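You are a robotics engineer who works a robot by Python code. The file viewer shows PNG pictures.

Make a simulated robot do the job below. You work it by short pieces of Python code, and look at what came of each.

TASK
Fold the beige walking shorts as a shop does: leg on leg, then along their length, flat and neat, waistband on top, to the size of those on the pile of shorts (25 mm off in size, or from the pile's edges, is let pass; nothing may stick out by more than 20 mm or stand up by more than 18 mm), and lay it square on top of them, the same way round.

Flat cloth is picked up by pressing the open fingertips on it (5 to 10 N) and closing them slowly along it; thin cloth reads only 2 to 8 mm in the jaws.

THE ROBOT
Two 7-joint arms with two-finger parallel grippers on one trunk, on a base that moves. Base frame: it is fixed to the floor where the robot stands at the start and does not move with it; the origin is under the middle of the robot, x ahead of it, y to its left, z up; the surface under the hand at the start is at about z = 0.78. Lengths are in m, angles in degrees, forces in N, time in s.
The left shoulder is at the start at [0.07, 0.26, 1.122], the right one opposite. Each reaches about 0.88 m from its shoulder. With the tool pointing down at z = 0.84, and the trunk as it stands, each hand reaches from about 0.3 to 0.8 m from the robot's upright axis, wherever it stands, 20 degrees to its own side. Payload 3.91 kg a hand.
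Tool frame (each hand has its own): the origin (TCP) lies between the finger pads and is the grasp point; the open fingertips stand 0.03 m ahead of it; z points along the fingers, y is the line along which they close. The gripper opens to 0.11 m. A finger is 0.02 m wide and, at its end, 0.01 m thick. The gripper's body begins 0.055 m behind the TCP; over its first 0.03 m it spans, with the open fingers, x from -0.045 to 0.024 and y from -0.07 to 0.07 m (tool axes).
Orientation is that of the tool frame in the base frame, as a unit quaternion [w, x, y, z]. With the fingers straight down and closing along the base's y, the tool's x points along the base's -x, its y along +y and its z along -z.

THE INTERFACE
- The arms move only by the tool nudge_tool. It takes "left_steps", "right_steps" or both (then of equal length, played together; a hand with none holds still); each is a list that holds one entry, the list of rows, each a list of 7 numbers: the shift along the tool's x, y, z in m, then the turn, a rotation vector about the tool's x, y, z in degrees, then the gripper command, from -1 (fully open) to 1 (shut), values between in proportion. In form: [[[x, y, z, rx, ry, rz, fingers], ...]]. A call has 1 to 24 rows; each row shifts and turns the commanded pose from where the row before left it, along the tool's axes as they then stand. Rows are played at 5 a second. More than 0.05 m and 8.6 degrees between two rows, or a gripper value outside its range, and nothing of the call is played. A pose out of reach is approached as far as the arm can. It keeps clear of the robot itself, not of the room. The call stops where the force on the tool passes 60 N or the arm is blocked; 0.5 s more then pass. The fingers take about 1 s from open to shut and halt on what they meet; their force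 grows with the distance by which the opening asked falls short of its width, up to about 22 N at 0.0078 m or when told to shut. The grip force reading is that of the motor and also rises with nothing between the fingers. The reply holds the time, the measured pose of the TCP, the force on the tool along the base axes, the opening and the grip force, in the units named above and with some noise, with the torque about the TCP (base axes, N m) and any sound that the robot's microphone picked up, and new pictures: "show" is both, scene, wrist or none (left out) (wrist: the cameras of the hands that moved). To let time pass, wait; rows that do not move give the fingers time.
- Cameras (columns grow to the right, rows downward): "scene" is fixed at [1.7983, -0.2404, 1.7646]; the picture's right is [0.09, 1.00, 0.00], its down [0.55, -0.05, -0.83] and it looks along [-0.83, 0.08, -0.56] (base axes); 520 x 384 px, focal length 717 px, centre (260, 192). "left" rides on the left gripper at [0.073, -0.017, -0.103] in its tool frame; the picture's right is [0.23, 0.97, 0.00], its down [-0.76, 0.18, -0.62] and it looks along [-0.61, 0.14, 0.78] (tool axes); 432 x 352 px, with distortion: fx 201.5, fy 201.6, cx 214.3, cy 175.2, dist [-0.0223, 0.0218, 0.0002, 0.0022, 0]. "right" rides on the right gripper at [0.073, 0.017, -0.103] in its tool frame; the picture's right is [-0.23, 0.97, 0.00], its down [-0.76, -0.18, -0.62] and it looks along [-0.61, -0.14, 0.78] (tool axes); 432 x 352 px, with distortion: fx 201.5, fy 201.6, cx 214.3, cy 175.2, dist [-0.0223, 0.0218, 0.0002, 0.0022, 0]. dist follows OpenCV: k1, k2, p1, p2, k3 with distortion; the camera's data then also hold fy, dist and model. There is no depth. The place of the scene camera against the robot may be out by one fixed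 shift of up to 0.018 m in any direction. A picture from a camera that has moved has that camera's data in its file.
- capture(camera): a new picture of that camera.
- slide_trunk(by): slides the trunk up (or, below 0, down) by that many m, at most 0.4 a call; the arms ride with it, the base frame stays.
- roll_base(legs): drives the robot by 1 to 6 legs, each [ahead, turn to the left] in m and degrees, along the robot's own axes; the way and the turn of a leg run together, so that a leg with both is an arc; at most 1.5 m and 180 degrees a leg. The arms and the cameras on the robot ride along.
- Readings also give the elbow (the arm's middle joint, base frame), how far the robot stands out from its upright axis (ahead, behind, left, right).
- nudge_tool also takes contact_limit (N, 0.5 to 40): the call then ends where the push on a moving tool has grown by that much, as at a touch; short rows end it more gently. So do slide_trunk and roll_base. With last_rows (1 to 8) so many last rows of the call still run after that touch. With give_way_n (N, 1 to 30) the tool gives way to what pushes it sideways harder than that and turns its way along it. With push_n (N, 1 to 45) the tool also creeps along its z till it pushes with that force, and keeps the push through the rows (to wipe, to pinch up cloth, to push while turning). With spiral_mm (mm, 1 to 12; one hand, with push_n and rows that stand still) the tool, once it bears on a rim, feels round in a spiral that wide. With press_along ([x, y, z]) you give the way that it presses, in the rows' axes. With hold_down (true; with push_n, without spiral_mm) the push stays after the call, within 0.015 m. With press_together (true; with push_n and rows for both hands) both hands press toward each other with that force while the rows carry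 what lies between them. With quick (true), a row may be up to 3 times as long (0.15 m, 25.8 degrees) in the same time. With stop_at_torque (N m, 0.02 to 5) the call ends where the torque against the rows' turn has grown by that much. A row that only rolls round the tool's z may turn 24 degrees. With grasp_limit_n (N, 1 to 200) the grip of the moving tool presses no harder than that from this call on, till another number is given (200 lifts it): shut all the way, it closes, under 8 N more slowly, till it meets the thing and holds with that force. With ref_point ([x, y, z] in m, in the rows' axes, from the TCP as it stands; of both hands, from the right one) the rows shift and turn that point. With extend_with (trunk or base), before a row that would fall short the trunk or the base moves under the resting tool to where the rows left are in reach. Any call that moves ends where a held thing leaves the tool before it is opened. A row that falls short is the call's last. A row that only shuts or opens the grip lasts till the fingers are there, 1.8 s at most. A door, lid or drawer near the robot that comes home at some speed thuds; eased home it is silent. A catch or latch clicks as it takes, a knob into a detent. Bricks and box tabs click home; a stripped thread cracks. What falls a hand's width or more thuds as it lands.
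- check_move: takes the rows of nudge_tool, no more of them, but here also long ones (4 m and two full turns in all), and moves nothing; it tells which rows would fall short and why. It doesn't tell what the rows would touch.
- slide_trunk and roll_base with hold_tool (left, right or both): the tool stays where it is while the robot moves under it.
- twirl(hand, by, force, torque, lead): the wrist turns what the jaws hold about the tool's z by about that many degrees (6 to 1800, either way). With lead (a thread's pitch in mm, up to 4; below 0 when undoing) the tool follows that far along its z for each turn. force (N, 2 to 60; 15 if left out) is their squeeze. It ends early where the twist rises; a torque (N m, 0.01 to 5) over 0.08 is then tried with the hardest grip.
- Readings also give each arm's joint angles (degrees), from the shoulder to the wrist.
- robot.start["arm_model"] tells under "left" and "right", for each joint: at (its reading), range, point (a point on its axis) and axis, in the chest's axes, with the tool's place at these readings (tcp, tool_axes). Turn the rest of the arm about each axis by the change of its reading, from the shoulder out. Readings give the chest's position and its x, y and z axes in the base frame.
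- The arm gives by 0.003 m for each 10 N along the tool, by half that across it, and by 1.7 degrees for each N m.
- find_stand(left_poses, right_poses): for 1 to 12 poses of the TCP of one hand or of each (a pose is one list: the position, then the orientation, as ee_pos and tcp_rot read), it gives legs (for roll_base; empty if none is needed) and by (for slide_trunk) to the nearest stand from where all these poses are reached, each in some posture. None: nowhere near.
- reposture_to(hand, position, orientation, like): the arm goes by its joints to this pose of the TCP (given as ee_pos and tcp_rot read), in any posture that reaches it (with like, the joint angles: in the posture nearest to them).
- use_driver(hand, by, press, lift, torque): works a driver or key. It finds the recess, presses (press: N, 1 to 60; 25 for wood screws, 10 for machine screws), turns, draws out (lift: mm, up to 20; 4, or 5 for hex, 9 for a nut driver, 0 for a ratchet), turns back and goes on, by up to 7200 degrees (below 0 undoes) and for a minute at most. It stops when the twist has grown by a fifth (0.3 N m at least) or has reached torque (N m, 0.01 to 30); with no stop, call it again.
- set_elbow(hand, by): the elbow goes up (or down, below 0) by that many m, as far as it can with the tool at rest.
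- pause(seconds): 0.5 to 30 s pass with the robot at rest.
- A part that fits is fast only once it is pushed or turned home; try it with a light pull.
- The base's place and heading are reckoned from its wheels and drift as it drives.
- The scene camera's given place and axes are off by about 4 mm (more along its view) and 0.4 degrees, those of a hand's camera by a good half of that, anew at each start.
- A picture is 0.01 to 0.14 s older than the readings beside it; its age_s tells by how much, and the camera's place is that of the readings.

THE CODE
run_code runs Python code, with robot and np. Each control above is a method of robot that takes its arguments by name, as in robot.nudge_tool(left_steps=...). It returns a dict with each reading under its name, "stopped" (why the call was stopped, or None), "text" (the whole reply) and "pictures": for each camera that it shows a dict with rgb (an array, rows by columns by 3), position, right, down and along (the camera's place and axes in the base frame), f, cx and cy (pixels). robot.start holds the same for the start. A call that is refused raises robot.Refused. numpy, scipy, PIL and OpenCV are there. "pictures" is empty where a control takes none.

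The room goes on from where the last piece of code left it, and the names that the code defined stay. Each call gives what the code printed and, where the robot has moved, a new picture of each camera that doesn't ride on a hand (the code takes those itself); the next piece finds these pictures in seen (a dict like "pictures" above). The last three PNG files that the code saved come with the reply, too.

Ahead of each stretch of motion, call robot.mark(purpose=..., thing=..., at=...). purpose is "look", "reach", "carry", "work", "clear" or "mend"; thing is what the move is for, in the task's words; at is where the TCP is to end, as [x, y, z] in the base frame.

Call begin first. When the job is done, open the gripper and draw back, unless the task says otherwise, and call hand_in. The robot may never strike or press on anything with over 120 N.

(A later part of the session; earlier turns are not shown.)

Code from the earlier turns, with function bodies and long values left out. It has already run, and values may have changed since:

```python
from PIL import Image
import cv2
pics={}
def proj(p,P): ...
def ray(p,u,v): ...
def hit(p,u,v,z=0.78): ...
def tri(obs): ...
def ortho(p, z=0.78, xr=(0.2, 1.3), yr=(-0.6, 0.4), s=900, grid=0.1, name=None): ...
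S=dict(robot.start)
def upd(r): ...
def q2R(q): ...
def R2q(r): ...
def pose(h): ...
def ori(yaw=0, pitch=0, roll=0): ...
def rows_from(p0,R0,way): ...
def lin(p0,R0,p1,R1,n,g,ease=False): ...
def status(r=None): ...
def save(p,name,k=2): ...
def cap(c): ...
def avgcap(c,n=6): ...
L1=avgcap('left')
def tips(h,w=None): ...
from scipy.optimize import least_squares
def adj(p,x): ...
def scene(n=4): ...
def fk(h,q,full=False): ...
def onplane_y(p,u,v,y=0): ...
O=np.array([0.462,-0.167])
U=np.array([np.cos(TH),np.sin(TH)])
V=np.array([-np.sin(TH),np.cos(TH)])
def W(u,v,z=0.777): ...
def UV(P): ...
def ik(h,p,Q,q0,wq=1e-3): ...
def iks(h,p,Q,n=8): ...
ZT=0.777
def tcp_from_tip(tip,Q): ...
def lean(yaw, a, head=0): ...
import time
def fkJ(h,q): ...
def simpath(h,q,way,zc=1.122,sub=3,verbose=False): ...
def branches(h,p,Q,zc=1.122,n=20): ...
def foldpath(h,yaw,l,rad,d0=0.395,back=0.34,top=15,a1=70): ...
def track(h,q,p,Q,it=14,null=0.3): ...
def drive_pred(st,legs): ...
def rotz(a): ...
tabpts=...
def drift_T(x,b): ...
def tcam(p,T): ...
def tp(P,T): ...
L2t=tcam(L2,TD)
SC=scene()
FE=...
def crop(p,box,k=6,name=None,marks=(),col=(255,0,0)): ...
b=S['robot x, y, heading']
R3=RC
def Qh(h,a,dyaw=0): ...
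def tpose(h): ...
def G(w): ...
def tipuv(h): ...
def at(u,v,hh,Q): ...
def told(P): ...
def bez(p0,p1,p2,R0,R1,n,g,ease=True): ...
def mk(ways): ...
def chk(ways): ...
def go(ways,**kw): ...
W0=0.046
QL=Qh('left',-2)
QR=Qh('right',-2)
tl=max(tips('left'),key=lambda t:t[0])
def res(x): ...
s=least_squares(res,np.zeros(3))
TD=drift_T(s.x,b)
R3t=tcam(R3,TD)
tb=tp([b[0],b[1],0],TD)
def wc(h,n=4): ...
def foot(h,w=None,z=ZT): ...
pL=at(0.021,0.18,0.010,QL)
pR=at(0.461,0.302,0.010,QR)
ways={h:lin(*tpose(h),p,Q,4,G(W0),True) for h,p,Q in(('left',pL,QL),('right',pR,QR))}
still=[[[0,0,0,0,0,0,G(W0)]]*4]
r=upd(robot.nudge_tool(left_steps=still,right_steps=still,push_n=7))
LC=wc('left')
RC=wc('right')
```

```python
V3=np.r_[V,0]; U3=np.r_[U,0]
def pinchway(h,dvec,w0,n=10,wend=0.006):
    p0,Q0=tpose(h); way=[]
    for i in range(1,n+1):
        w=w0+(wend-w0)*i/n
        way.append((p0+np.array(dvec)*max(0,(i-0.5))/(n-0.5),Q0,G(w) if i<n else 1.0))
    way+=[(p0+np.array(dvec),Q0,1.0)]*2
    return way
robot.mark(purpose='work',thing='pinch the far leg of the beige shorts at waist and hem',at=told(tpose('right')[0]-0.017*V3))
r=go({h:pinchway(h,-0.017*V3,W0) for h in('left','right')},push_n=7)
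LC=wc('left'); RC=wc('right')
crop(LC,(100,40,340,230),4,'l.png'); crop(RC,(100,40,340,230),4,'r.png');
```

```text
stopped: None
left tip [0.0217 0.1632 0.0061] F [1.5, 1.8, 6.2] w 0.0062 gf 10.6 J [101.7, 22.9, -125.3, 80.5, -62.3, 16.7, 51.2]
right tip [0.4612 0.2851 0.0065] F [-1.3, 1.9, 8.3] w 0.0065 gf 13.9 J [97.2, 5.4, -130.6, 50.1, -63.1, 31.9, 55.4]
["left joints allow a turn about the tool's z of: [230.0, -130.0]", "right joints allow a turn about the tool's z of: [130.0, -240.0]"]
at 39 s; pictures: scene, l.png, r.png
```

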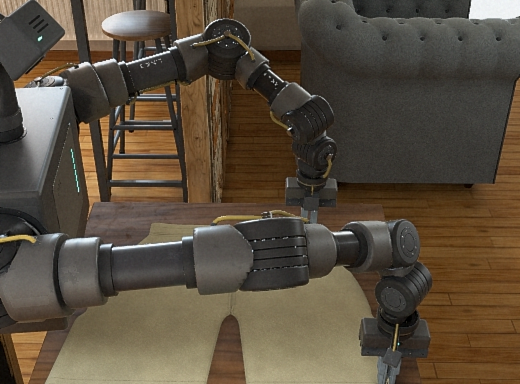

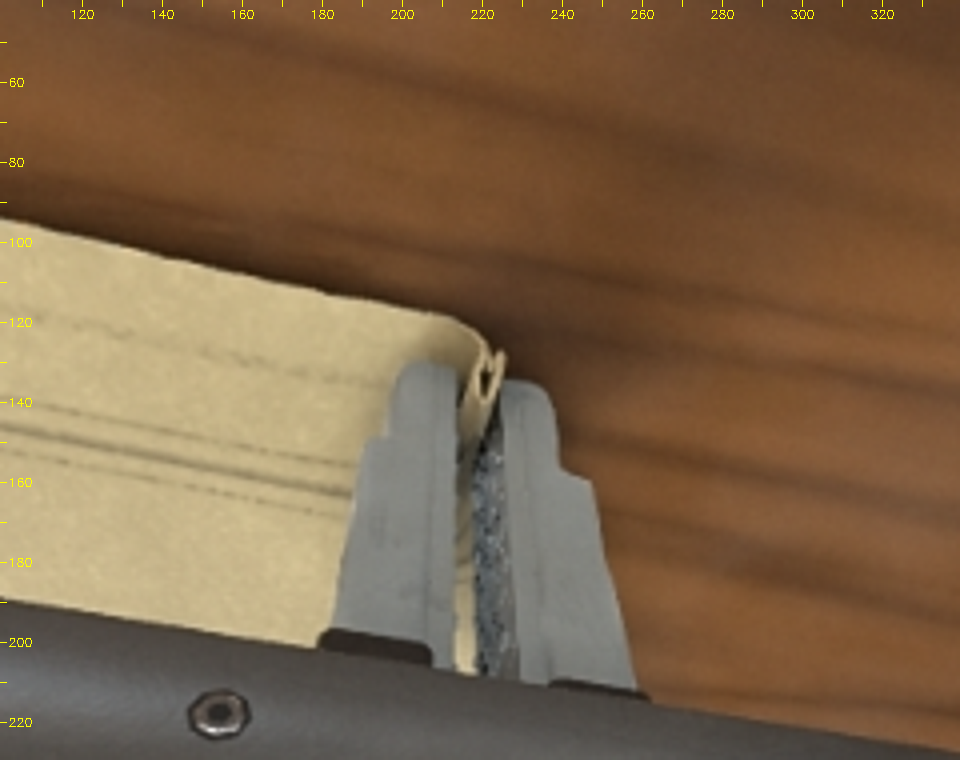

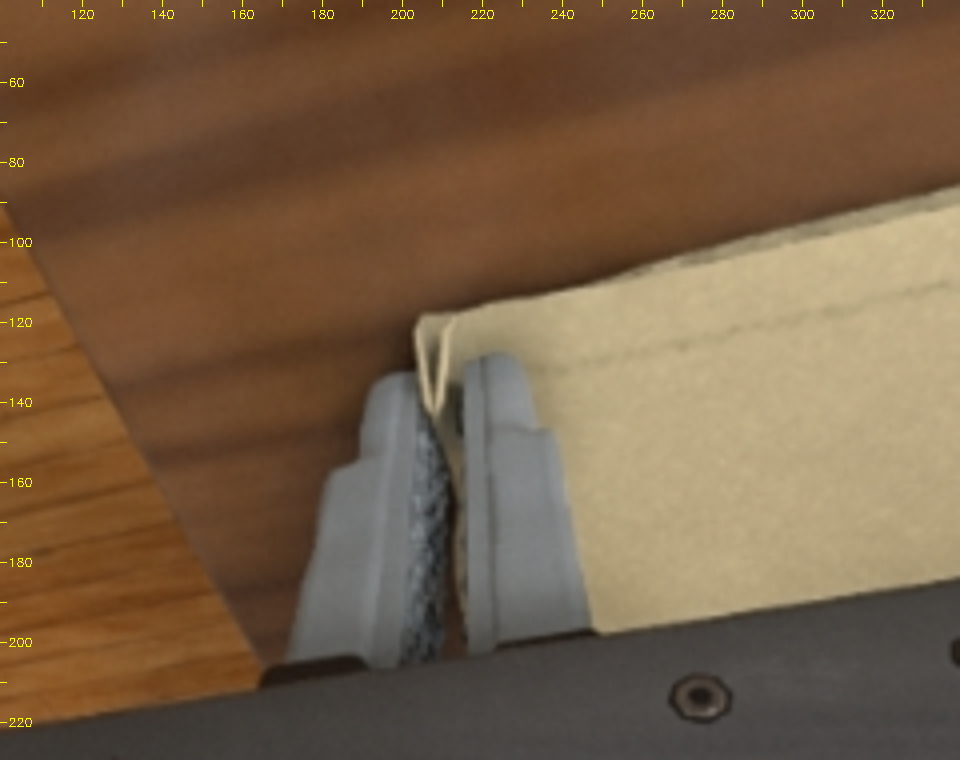

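```python
def arcway(h,tips_,leans,g=1.0,dyaw=0):
    return [(at(t[0],t[1],t[2],Qh(h,a,dyaw)),Qh(h,a,dyaw),g) for t,a in zip(tips_,leans)]
def ease(n,k=0.5):
    t=np.arange(1,n+1)/n; return (1-k)*t+k*(1-np.cos(np.pi*t))/2
n=14; t=ease(n,0.7); ways={}
for h,(u1,v1,h1,ln) in dict(left=(0.015,0.070,0.135,15),right=(0.451,0.076,0.259,24)).items():
    u0,v0,h0=tipuv(h)
    r0=v0; r1=np.hypot(v1,h1-h0); a1=np.arctan2(h1-h0,v1)
    rr=r0+(r1-r0)*np.minimum(1,t*2.5)
    ways[h]=arcway(h,np.c_[u0+(u1-u0)*t,rr*np.cos(a1*t),h0+rr*np.sin(a1*t)],-2+(ln+2)*t)
chk(ways)
print([round(np.linalg.norm(a[0]+a[1].apply([0,0,.03])-b_[0]-b_[1].apply([0,0,.03])),4) for a,b_ in zip(ways['left'],ways['right'])], np.linalg.norm(tipuv('left')-tipuv('right')))
robot.mark(purpose='work',thing='fold the beige shorts leg on leg',at=told(ways['right'][-1][0]))
r=go(ways)
LC=wc('left'); RC=wc('right'); save(LC,'l.png'); save(RC,'r.png'); SC=scene(); save(SC,'s.png')
```

```text
left_steps 14 max step 0.016 1.7
right_steps 14 max step 0.034 2.6
every row is in reach
[np.float64(0.4559), np.float64(0.4556), np.float64(0.4552), np.float64(0.4548), np.float64(0.4543), np.float64(0.4538), np.float64(0.4536), np.float64(0.4535), np.float64(0.4534), np.float64(0.4534), np.float64(0.4533), np.float64(0.4533), np.float64(0.4533), np.float64(0.4533)] 0.45609287765004086
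stopped: None
left tip [0.0143 0.0704 0.1321] F [1.2, -0.7, -0.6] w 0.0046 gf 21.5 J [120.4, 41.1, -118.4, 124.1, -67.2, 0.3, 73.7]
right tip [0.4512 0.0758 0.2562] F [-0.8, 0.4, -0.4] w 0.003 gf 6.1 J [138.8, 21.2, -109.8, 133.1, -69.1, 11.1, 115.9]
["left joints allow a turn about the tool's z of: [240.0, -100.0]", "right joints allow a turn about the tool's z of: [50.0, -280.0]"]
at 43 s; pictures: scene, l.png, r.png, s.png
```

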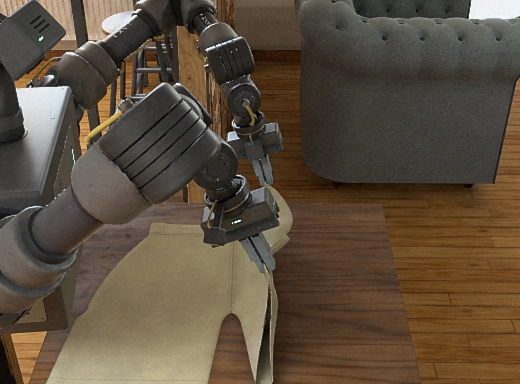

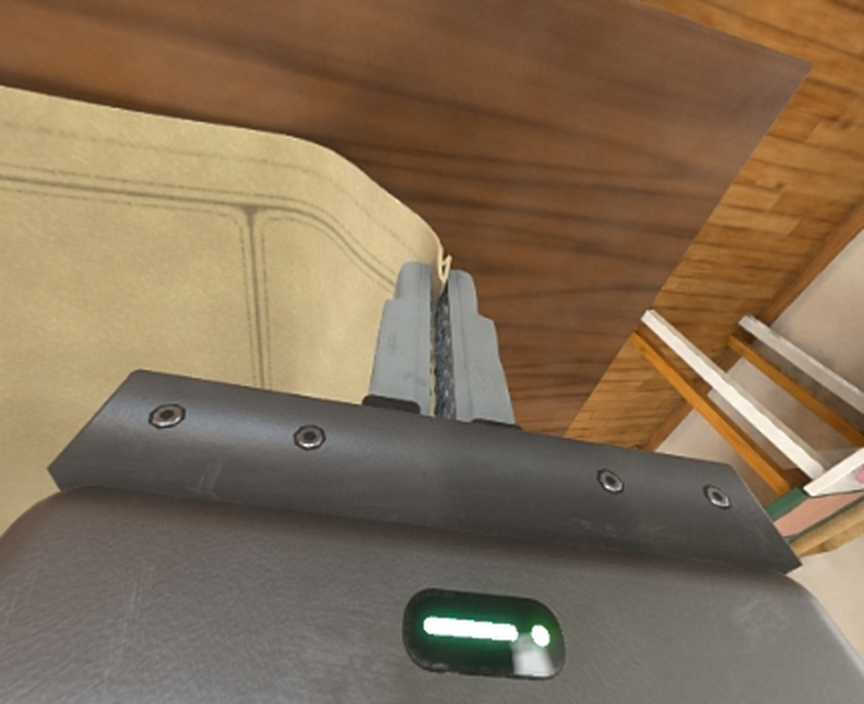

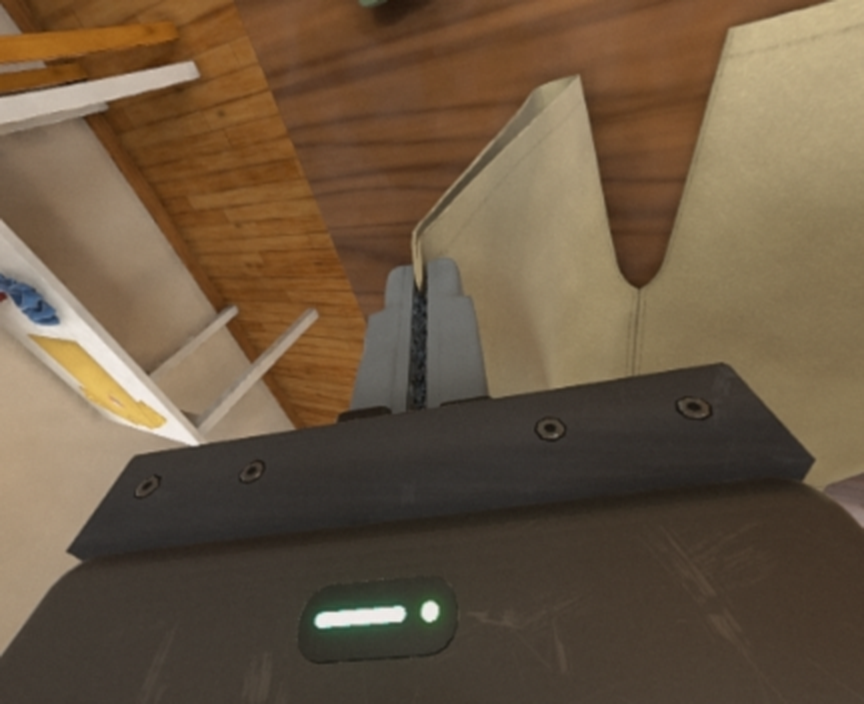

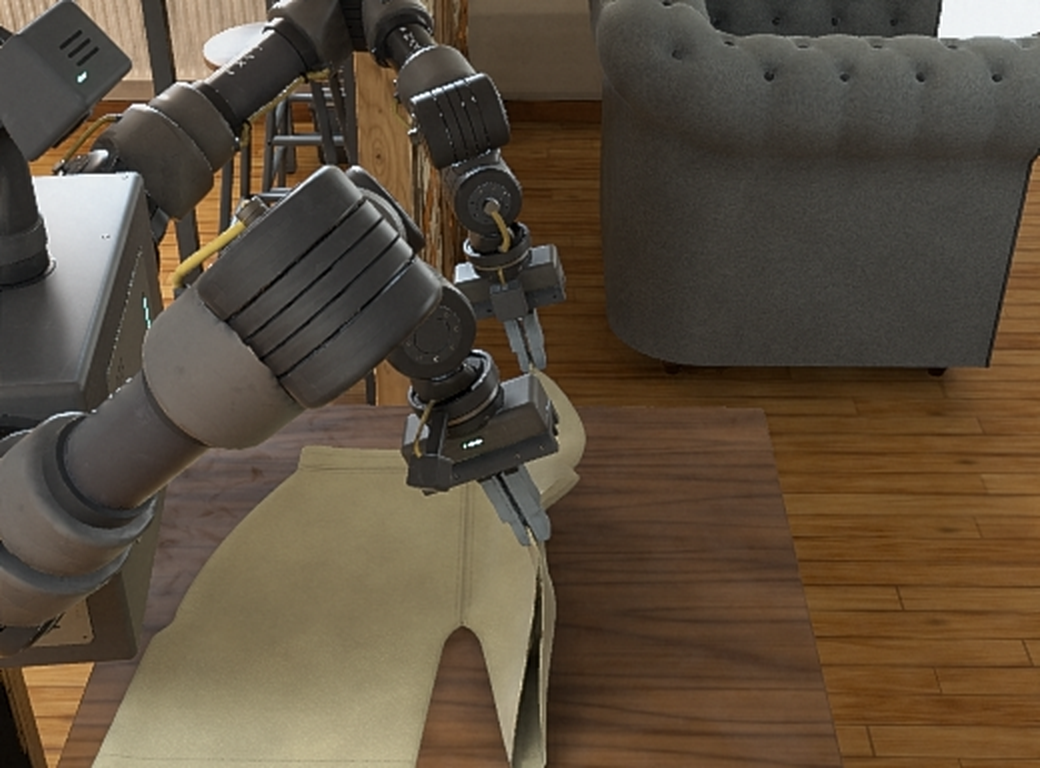

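```python
robot.mark(purpose='work',thing='fold the beige shorts leg on leg',at=told(tpose('right')[0]-0.14*V3))
r=upd(robot.roll_base(legs=[[-0.14,0]])); print(r['stopped'],S['robot x, y, heading'],tipuv('left'),tipuv('right'),S['left_wrist_force'],S['right_wrist_force'],S['left_width'],S['right_width'])
LC=wc('left'); RC=wc('right'); save(LC,'l.png'); save(RC,'r.png'); SC=scene(); save(SC,'s.png')
```

```text
None [0.7573, -0.7389, 89.7] [ 0.03071429 -0.06325405  0.13044048] [ 0.46748877 -0.05821833  0.25430335] [1.1, -0.1, -0.6] [-0.8, 0.7, -0.8] 0.0046 0.003
at 47 s; pictures: scene, l.png, r.png, s.png
```

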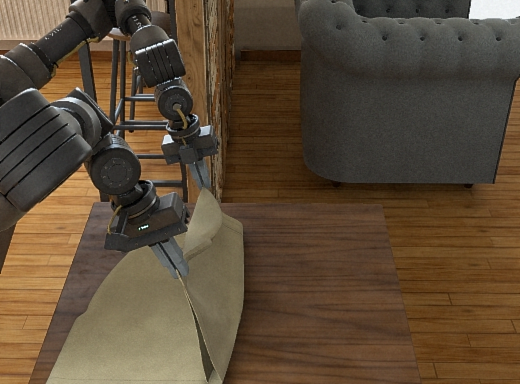

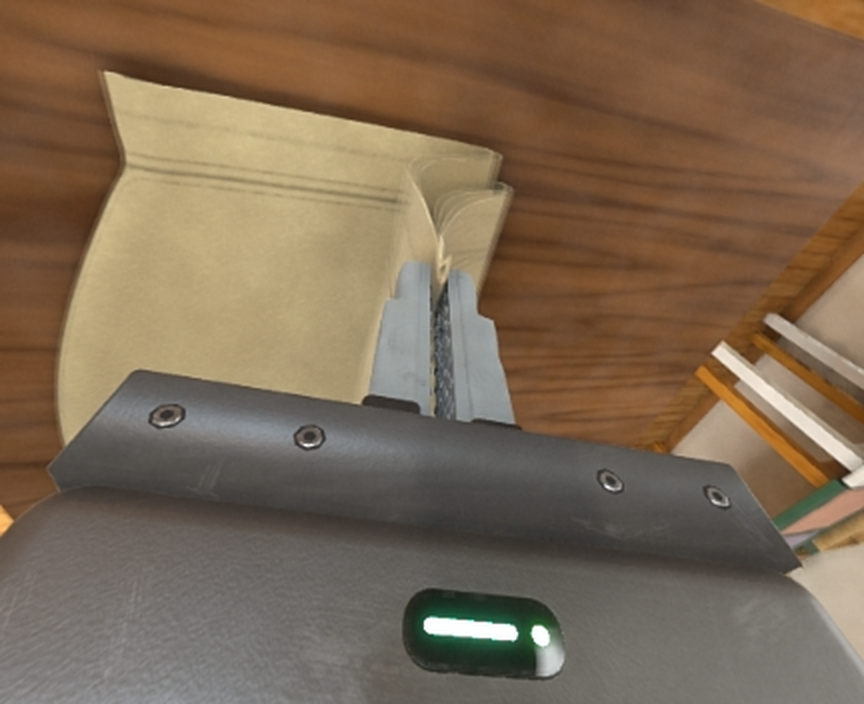

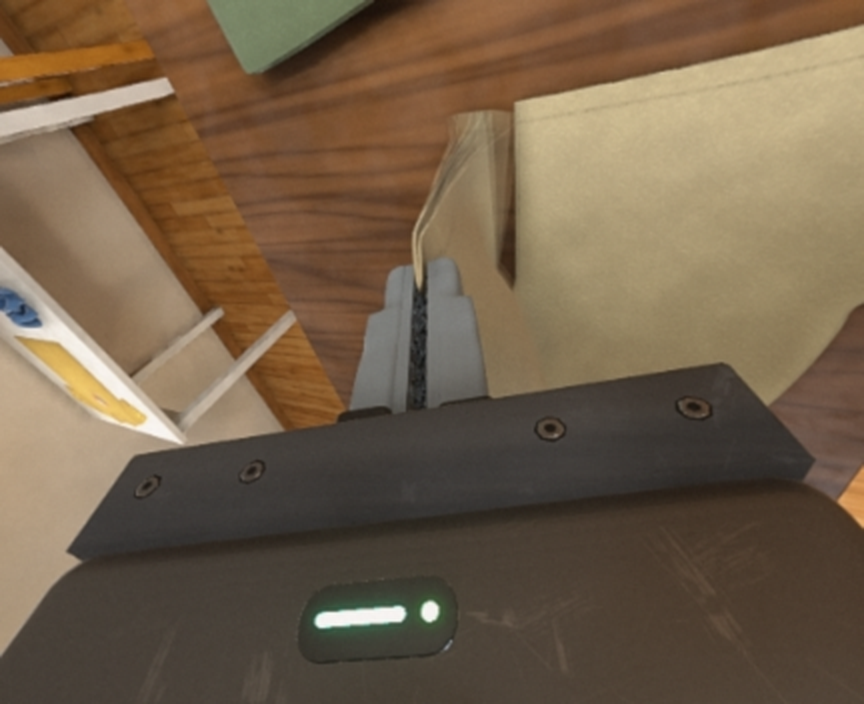

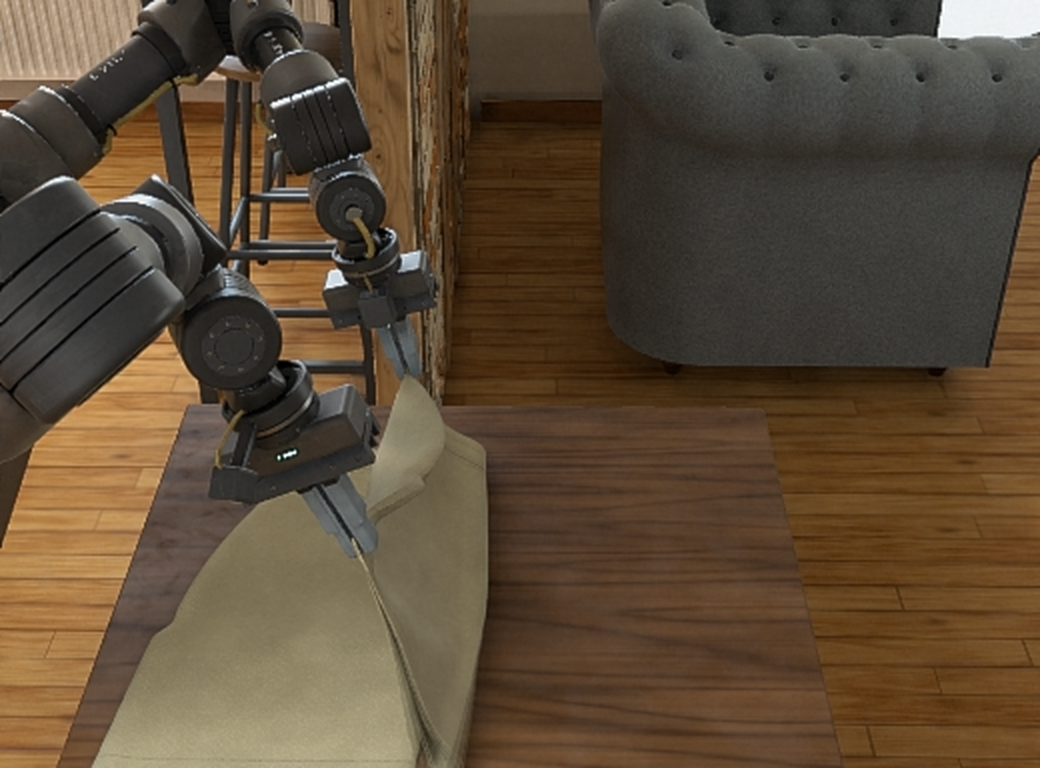

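```python
r=upd(robot.roll_base(legs=[[-0.245,0]],hold_tool='both')); print(r['stopped'],S['robot x, y, heading'],tipuv('left'),tipuv('right'),S['left_wrist_force'],S['right_wrist_force'],S['left_width'],S['right_width'],S['left_joint angles'],S['right_joint angles'])
LC=wc('left'); RC=wc('right'); SC=scene()
FE.update(hemRin=W(0.483,-0.031,0.782),pileFoldL=np.array([1.027,-0.0193,0.8087]),notchR=W(0.285,-0.283,0.783),wseamR=W(0.04,-0.196,0.787))
tabc=[W(-0.101,-0.345),W(-0.096,0.352)]
crop(LC,(0,0,432,230),3,'l.png',list(FE.values())+tabc+tabpts); crop(RC,(0,0,432,230),3,'r.png',list(FE.values())+tabpts); crop(SC,(20,120,300,384),4,'s.png',[tp(t,TD) for t in tips('left')+tips('right')]+list(FE.values()));
```

```text
None [0.756, -0.9825, 89.7] [ 0.03175215 -0.06417013  0.13178508] [ 0.46872095 -0.06164929  0.25532624] [1.0, -0.4, -0.3] [-0.8, 0.4, -0.3] 0.0046 0.003 [107.2, 14.3, -127.0, 48.4, -61.7, 26.3, 33.6] [124.0, 9.2, -123.7, 71.9, -64.5, 18.3, 70.1]
at 53 s; pictures: scene, l.png, r.png, s.png
```

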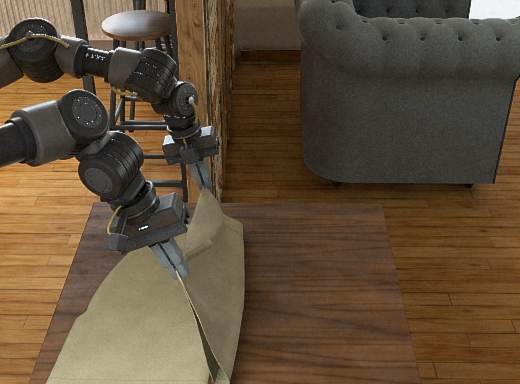

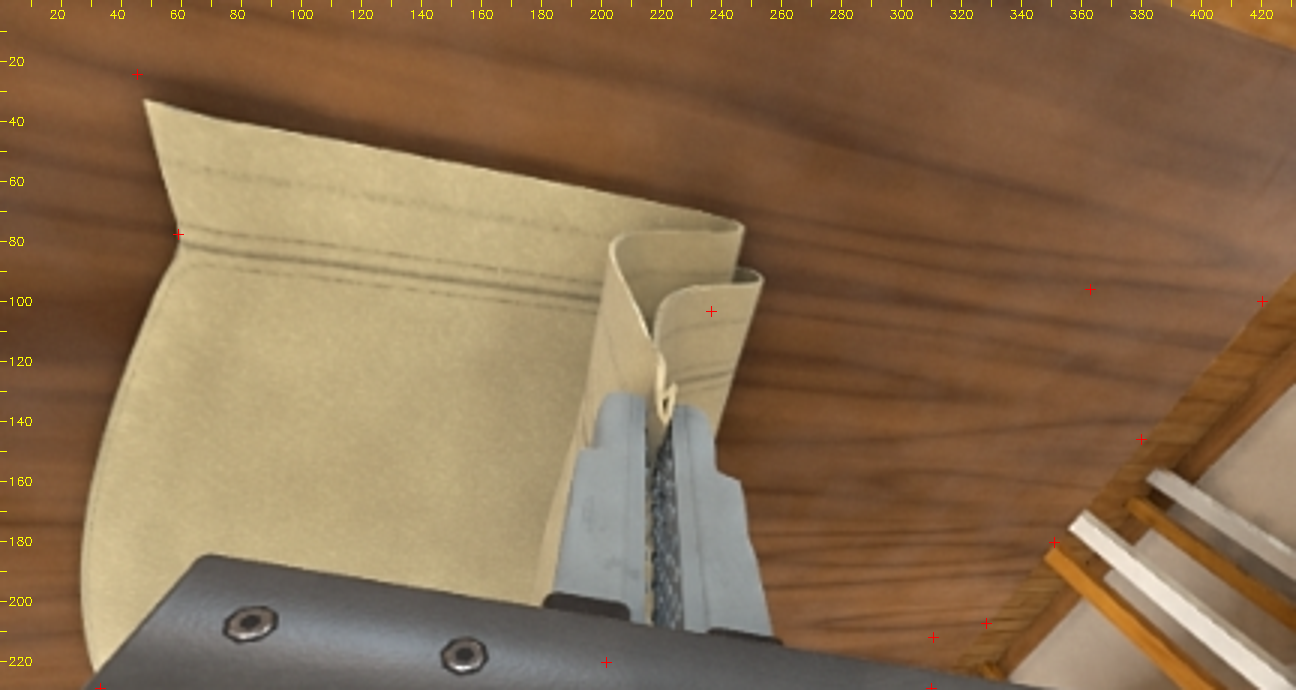

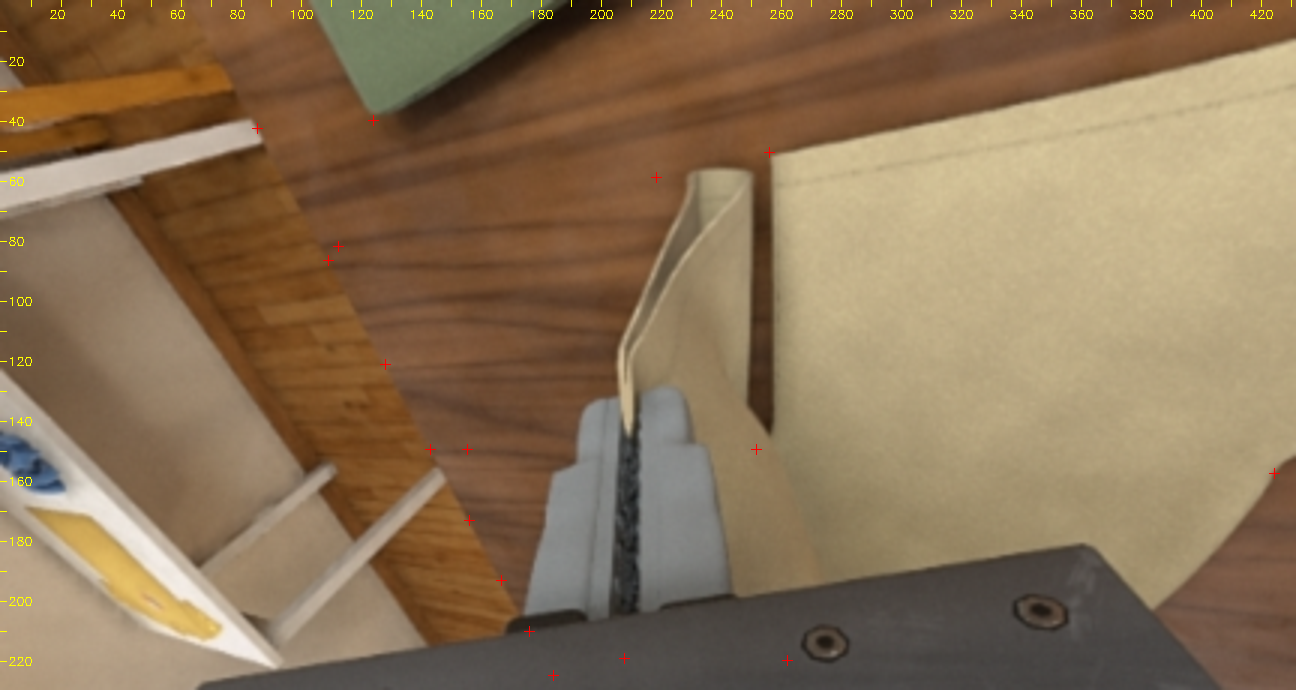

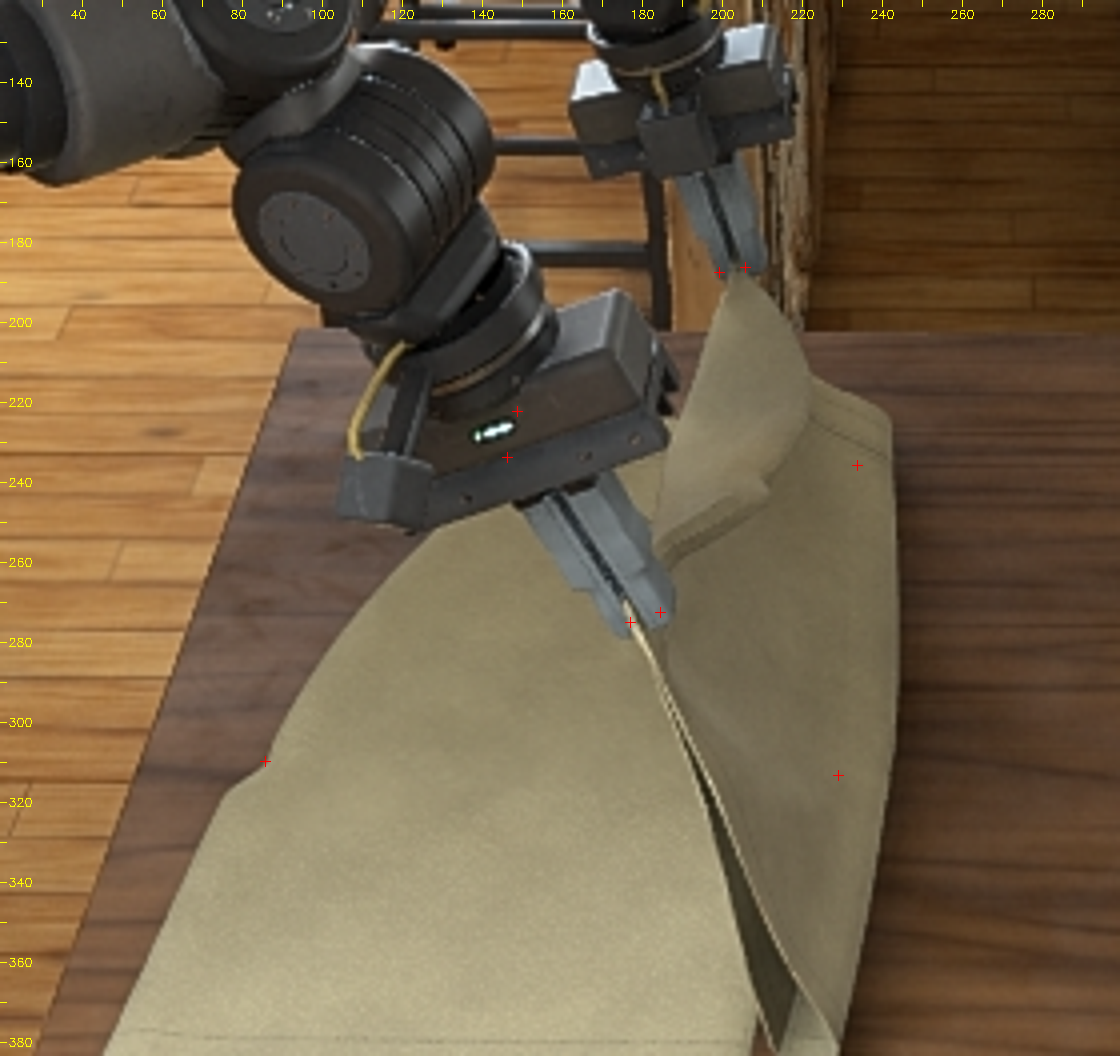

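```python
n=15; t=ease(n,0.7); ways={}
for h,(u1,v1,h1,l0,ln,vc) in dict(left=(0.025,-0.154,0.022,15,50,0.0),right=(0.462,-0.275,0.022,24,50,-0.033)).items():
    u0,v0,h0=tipuv(h); hc=0.005
    r0=np.hypot(v0-vc,h0-hc); a0=np.arctan2(h0-hc,v0-vc); r1=np.hypot(v1-vc,h1-hc); a1=np.arctan2(h1-hc,v1-vc)
    rr=r0+(r1-r0)*np.minimum(1,t*1.3); aa=a0+(a1-a0)*t
    ways[h]=arcway(h,np.c_[u0+(u1-u0)*t,vc+rr*np.cos(aa),hc+rr*np.sin(aa)],l0+(ln-l0)*t)
    print(h,r0,r1)
chk(ways)
print([float(round(np.linalg.norm(a[0]+a[1].apply([0,0,.03])-b_[0]-b_[1].apply([0,0,.03])),4)) for a,b_ in zip(ways['left'],ways['right'])])
```

```text
left 0.14209948217625995 0.15493547043850223
right 0.2519603320768707 0.24259637260272465
left_steps 15 max step 0.016 3.3
right_steps 15 max step 0.033 2.4
right hand would fall short: row 15 (row 15: joint 2, 3, 5, 7 at its end (1 is at the shoulder); short by 0.007 m and 1.0 degrees; the last pose is in reach with the trunk moved by -0.05 m; with extend_with the robot looks for a place from which the rows are in reach)
[0.4541, 0.454, 0.4539, 0.4538, 0.4537, 0.4537, 0.4535, 0.4534, 0.4532, 0.4529, 0.4529, 0.4531, 0.4533, 0.4534, 0.4534]
at 53 s; pictures: scene
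```

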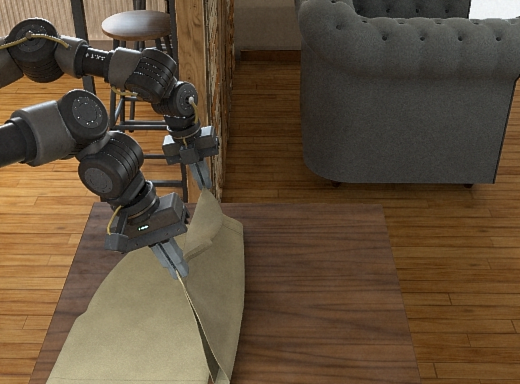

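```python
def layways(lr,ll=50,dy=0):
    n=15; t=ease(n,0.7); ways={}
    for h,(u1,v1,h1,l0,ln,vc) in dict(left=(0.025,-0.154,0.022,15,ll,0.0),right=(0.463,-0.275,0.022,24,lr,-0.033)).items():
        u0,v0,h0=tipuv(h); hc=0.005
        r0=np.hypot(v0-vc,h0-hc); a0=np.arctan2(h0-hc,v0-vc); r1=np.hypot(v1-vc,h1-hc); a1=np.arctan2(h1-hc,v1-vc)
        rr=r0+(r1-r0)*np.minimum(1,t*1.3); aa=a0+(a1-a0)*t
        ways[h]=arcway(h,np.c_[u0+(u1-u0)*t,vc+rr*np.cos(aa),hc+rr*np.sin(aa)],l0+(ln-l0)*t)
    return ways
for lr in(46,43,40):
    w=layways(lr)
    w['right']+=arcway('right',[(0.475,-0.295,0.028),(0.495,-0.31,0.04),(0.51,-0.315,0.08)],[lr,lr-4,lr-10],G(0.025))
    w['left']+=arcway('left',[(0.015,-0.175,0.028),(0.0,-0.195,0.04),(-0.01,-0.20,0.08)],[50,46,40],G(0.025))
    print(lr); chk(w)
```

```text
46
left_steps 18 max step 0.043 6.0
right_steps 18 max step 0.045 6.0
right hand would fall short: row 18 (row 18: joint 3, 4 at its end (1 is at the shoulder); short by 0.022 m and 3.0 degrees; the last pose is in reach with the trunk moved by 0.05 m; with extend_with the robot looks for a place from which the rows are in reach)
43
left_steps 18 max step 0.043 6.0
right_steps 18 max step 0.045 6.0
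every row is in reach
40
left_steps 18 max step 0.043 6.0
right_steps 18 max step 0.044 6.0
every row is in reach
at 53 s; pictures: scene
```

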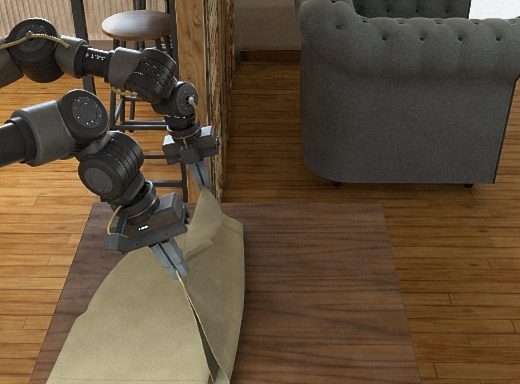

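```python
ways=layways(43)
robot.mark(purpose='work',thing='fold the beige shorts leg on leg',at=told(ways['right'][-1][0]))
r=go(ways)
time.sleep(0.5)
LC=wc('left'); RC=wc('right'); SC=scene()
crop(LC,(0,0,432,230),3,'l.png'); crop(RC,(0,0,432,230),3,'r.png'); crop(SC,(0,150,300,384),4,'s.png');
```

```text
stopped: None
left tip [ 0.0246 -0.1551  0.0223] F [1.6, -0.8, 0.9] w 0.0043 gf 22.2 J [93.0, 46.5, -122.5, 107.4, -21.0, -42.5, 34.6]
right tip [ 0.4631 -0.2751  0.0229] F [-0.2, 0.4, 1.0] w 0.003 gf 6.8 J [106.8, -11.8, -139.7, 131.2, -77.1, -44.1, 154.4]
["left joints allow a turn about the tool's z of: [210.0, -150.0]", "right joints allow a turn about the tool's z of: [20.0, -320.0]"]
at 57 s; pictures: scene, l.png, r.png, s.png
```

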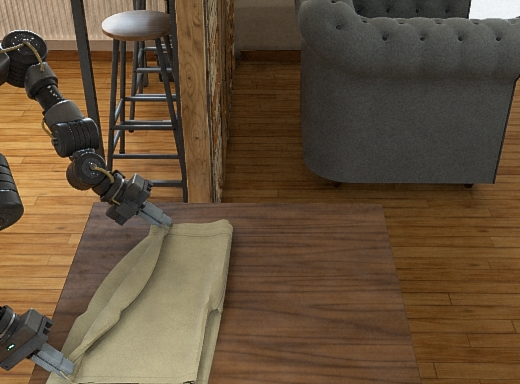

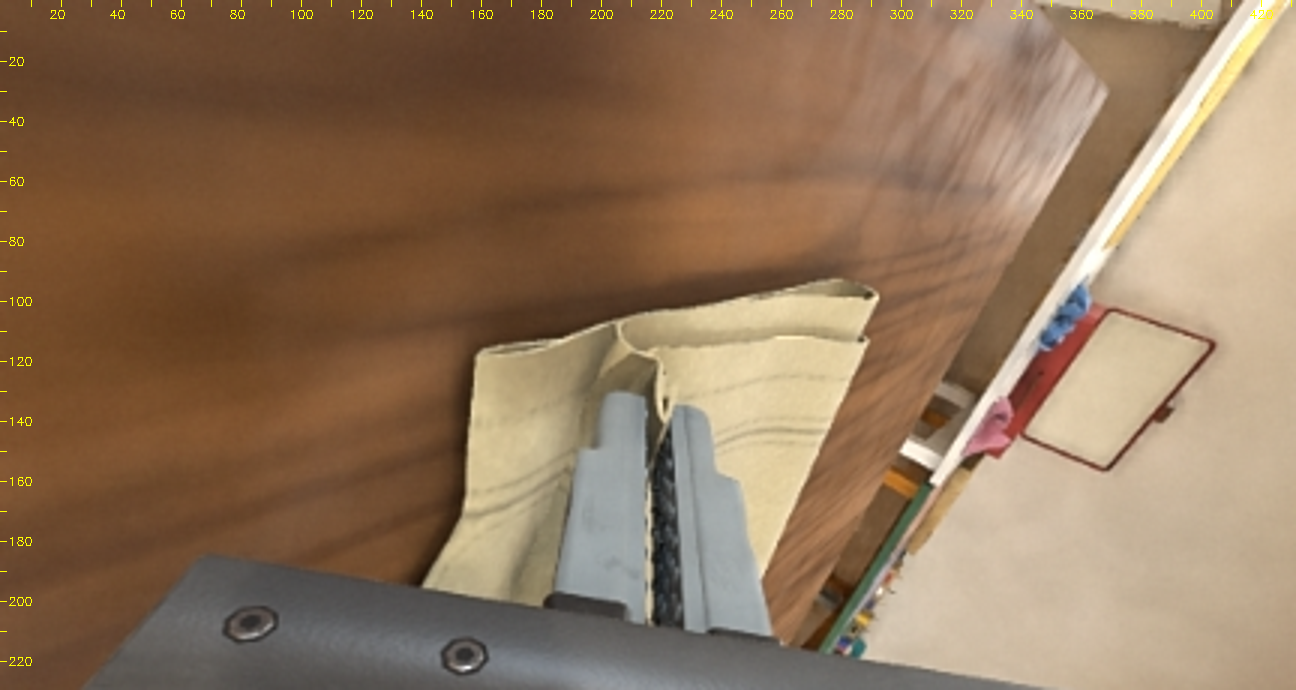

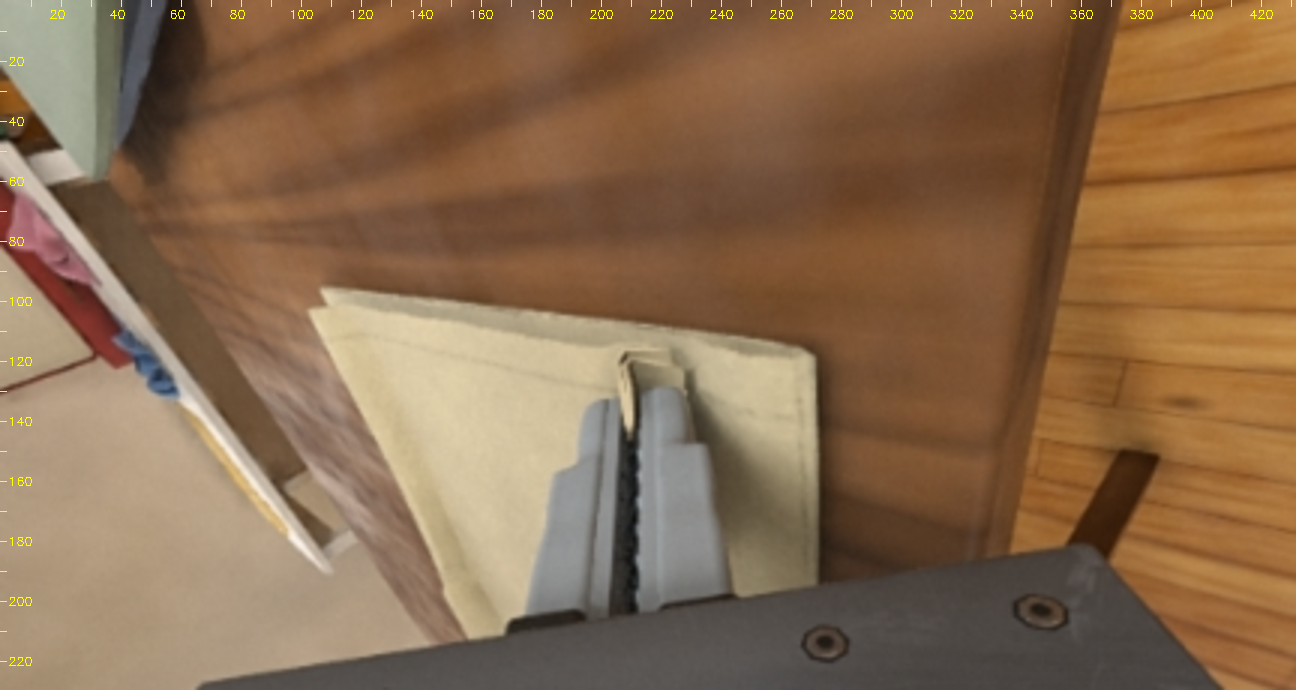

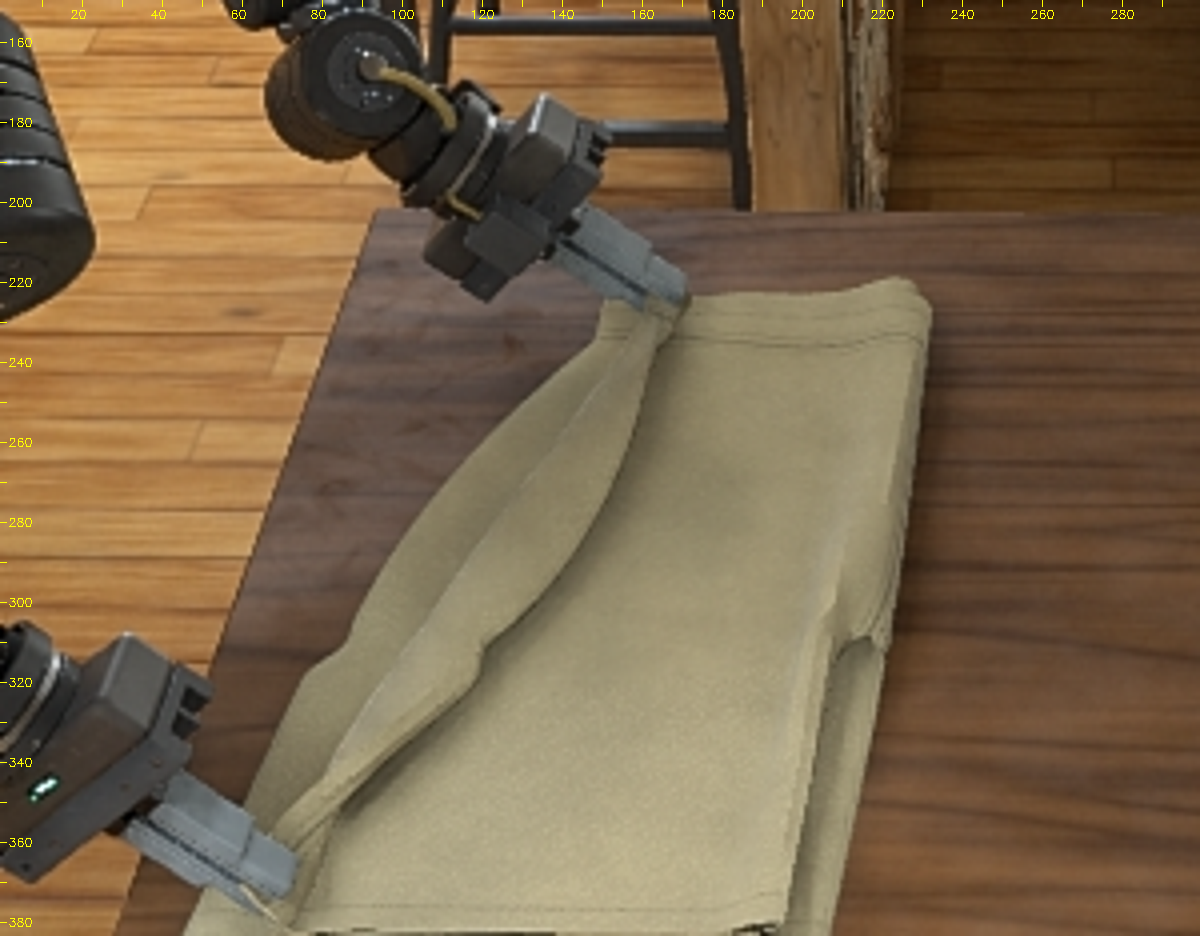

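```python
def orthoUV(p,z,ur,vr,s=1500,grid=0.05,name=None,polys=()):
    # picture: right = +u, up = +v
    Wd=int((ur[1]-ur[0])*s);H=int((vr[1]-vr[0])*s)
    uu=ur[0]+(np.arange(Wd)+.5)/s; vv=vr[1]-(np.arange(H)+.5)/s
    XY=O+uu[None,:,None]*U+vv[:,None,None]*V
    P=np.concatenate([XY,np.full((H,Wd,1),z)],-1)
    uv=np.clip(np.nan_to_num(proj(p,P),nan=-100),-100,2000).astype(np.float32)
    im=cv2.remap(p['rgb'],uv[...,0],uv[...,1],cv2.INTER_CUBIC); ov=im.copy()
    if grid:
        for x in np.arange(np.ceil(ur[0]/grid)*grid,ur[1],grid):
            c=int((x-ur[0])*s); cv2.line(ov,(c,0),(c,H),(0,255,255),1)
            for I in(im,ov): cv2.putText(I,f'{x:.2f}',(c+2,12),0,0.4,(255,255,255),1)
        for y in np.arange(np.ceil(vr[0]/grid)*grid,vr[1],grid):
            c=int((vr[1]-y)*s); cv2.line(ov,(0,c),(Wd,c),(0,255,255),1)
            for I in(im,ov): cv2.putText(I,f'{y:.2f}',(2,c-2),0,0.4,(255,255,255),1)
    im=cv2.addWeighted(im,0.72,ov,0.28,0)
    for pl in polys:
        cv2.polylines(im,[np.array([[(a-ur[0])*s,(vr[1]-b_)*s] for a,b_ in pl]).round().astype(np.int32)],True,(255,0,0),1)
    if name: Image.fromarray(im).save(name)
    return im
orthoUV(SC,0.786,(-0.05,0.55),(-0.38,0.07),2000,name='a.png')
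orthoUV(RC,0.786,(0.30,0.65),(-0.38,0.07),2000,name='b.png')
orthoUV(LC,0.786,(-0.08,0.2),(-0.28,0.07),2400,name='c.png');
```

```text
at 57 s; pictures: a.png, b.png, c.png
```

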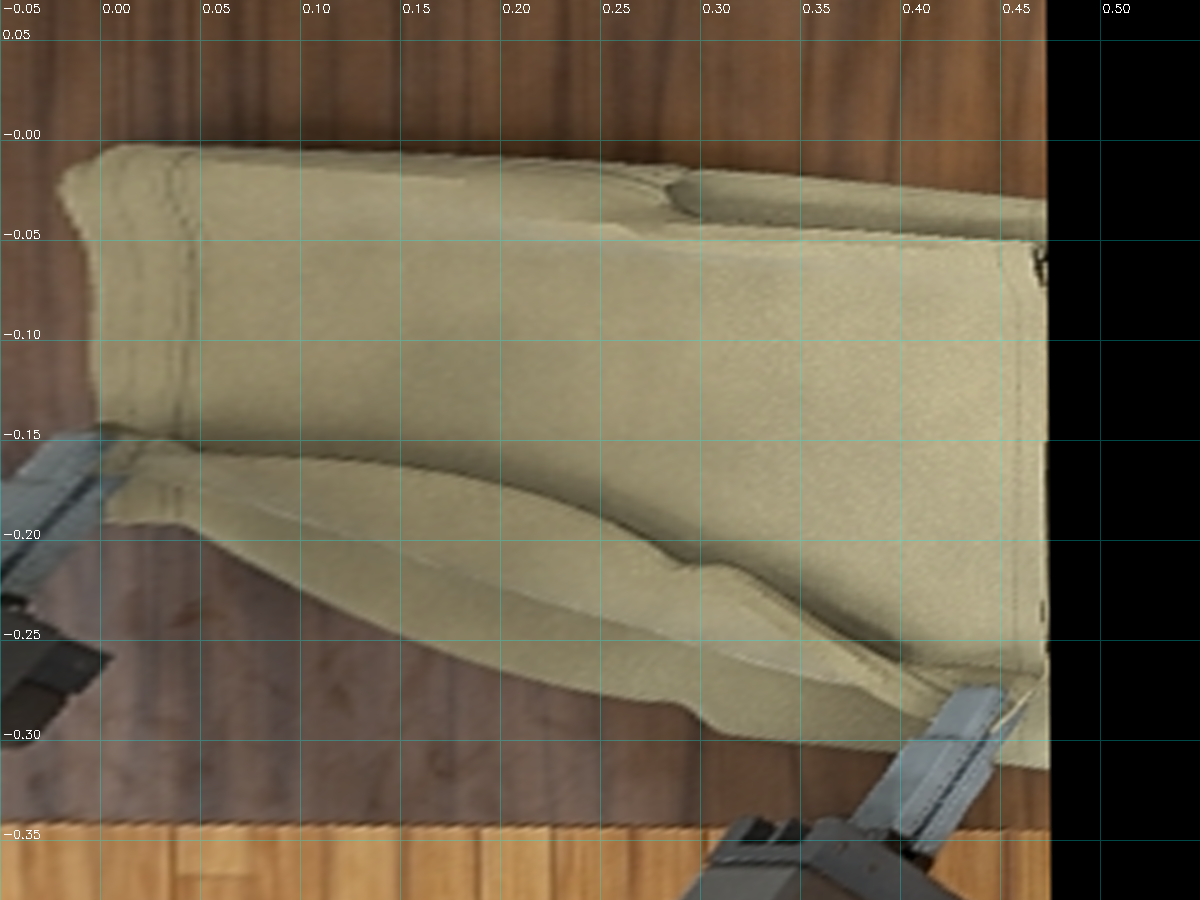

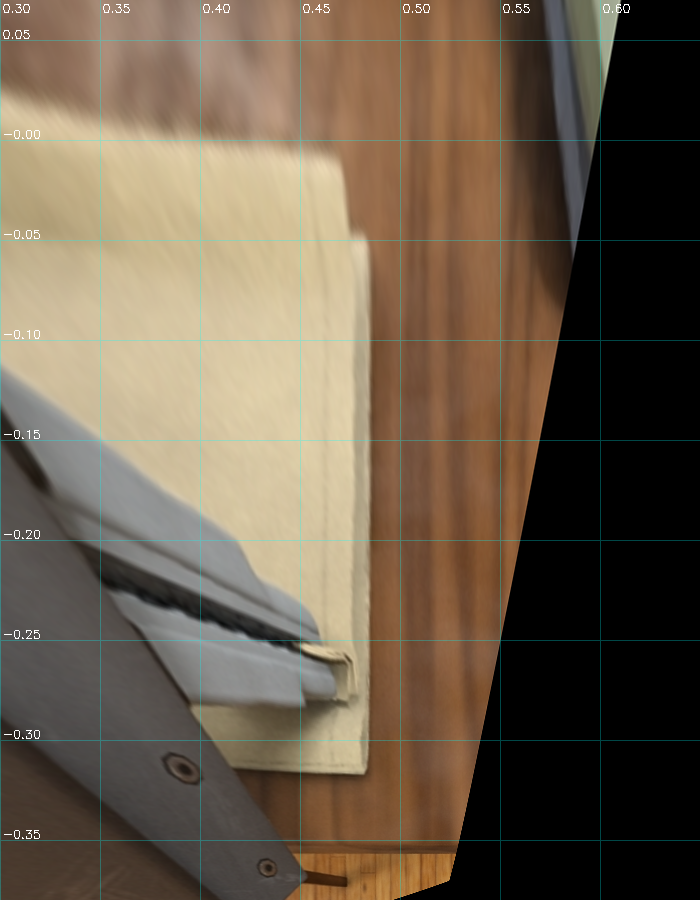

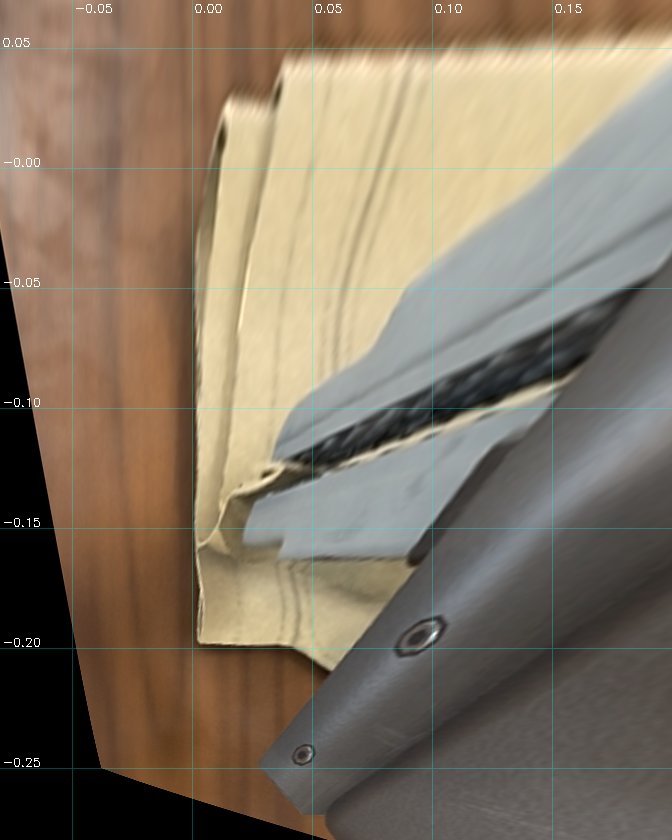

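```python
def lineways(tg,n,k=0.7,g=1.0,leans0=None):
    t=ease(n,k); ways={}
    for h,(u1,v1,h1,l0,l1) in tg.items():
        a=tipuv(h); b_=np.array([u1,v1,h1])
        ways[h]=arcway(h,a+(b_-a)*t[:,None],l0+(l1-l0)*t,g)
    return ways
ways=lineways(dict(left=(0.025,-0.042,0.142,50,30),right=(0.464,-0.042,0.264,43,30)),13)
chk(ways)
robot.mark(purpose='mend',thing='lift the top leg of the beige shorts to lay it truer',at=told(ways['right'][-1][0]))
r=go(ways); time.sleep(1.0)
LC=wc('left'); RC=wc('right'); SC=scene()
crop(LC,(0,0,432,230),3,'l.png',list(FE.values())); crop(RC,(0,0,432,230),3,'r.png',list(FE.values())); crop(SC,(0,150,300,384),4,'s.png',list(FE.values()));
```

```text
left_steps 13 max step 0.019 2.1
right_steps 13 max step 0.037 1.4
every row is in reach
stopped: None
left tip [ 0.0262 -0.0412  0.142 ] F [1.2, -0.4, -0.3] w 0.0043 gf 22.0 J [106.9, 25.2, -117.8, 65.7, -52.7, 4.5, 38.8]
right tip [ 0.4645 -0.0409  0.2626] F [-0.7, 0.4, -0.5] w 0.003 gf 6.9 J [123.4, 9.3, -122.7, 72.4, -63.0, 11.4, 70.2]
["left joints allow a turn about the tool's z of: [220.0, -160.0]", "right joints allow a turn about the tool's z of: [110.0, -250.0]"]
at 61 s; pictures: scene, l.png, r.png, s.png
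```

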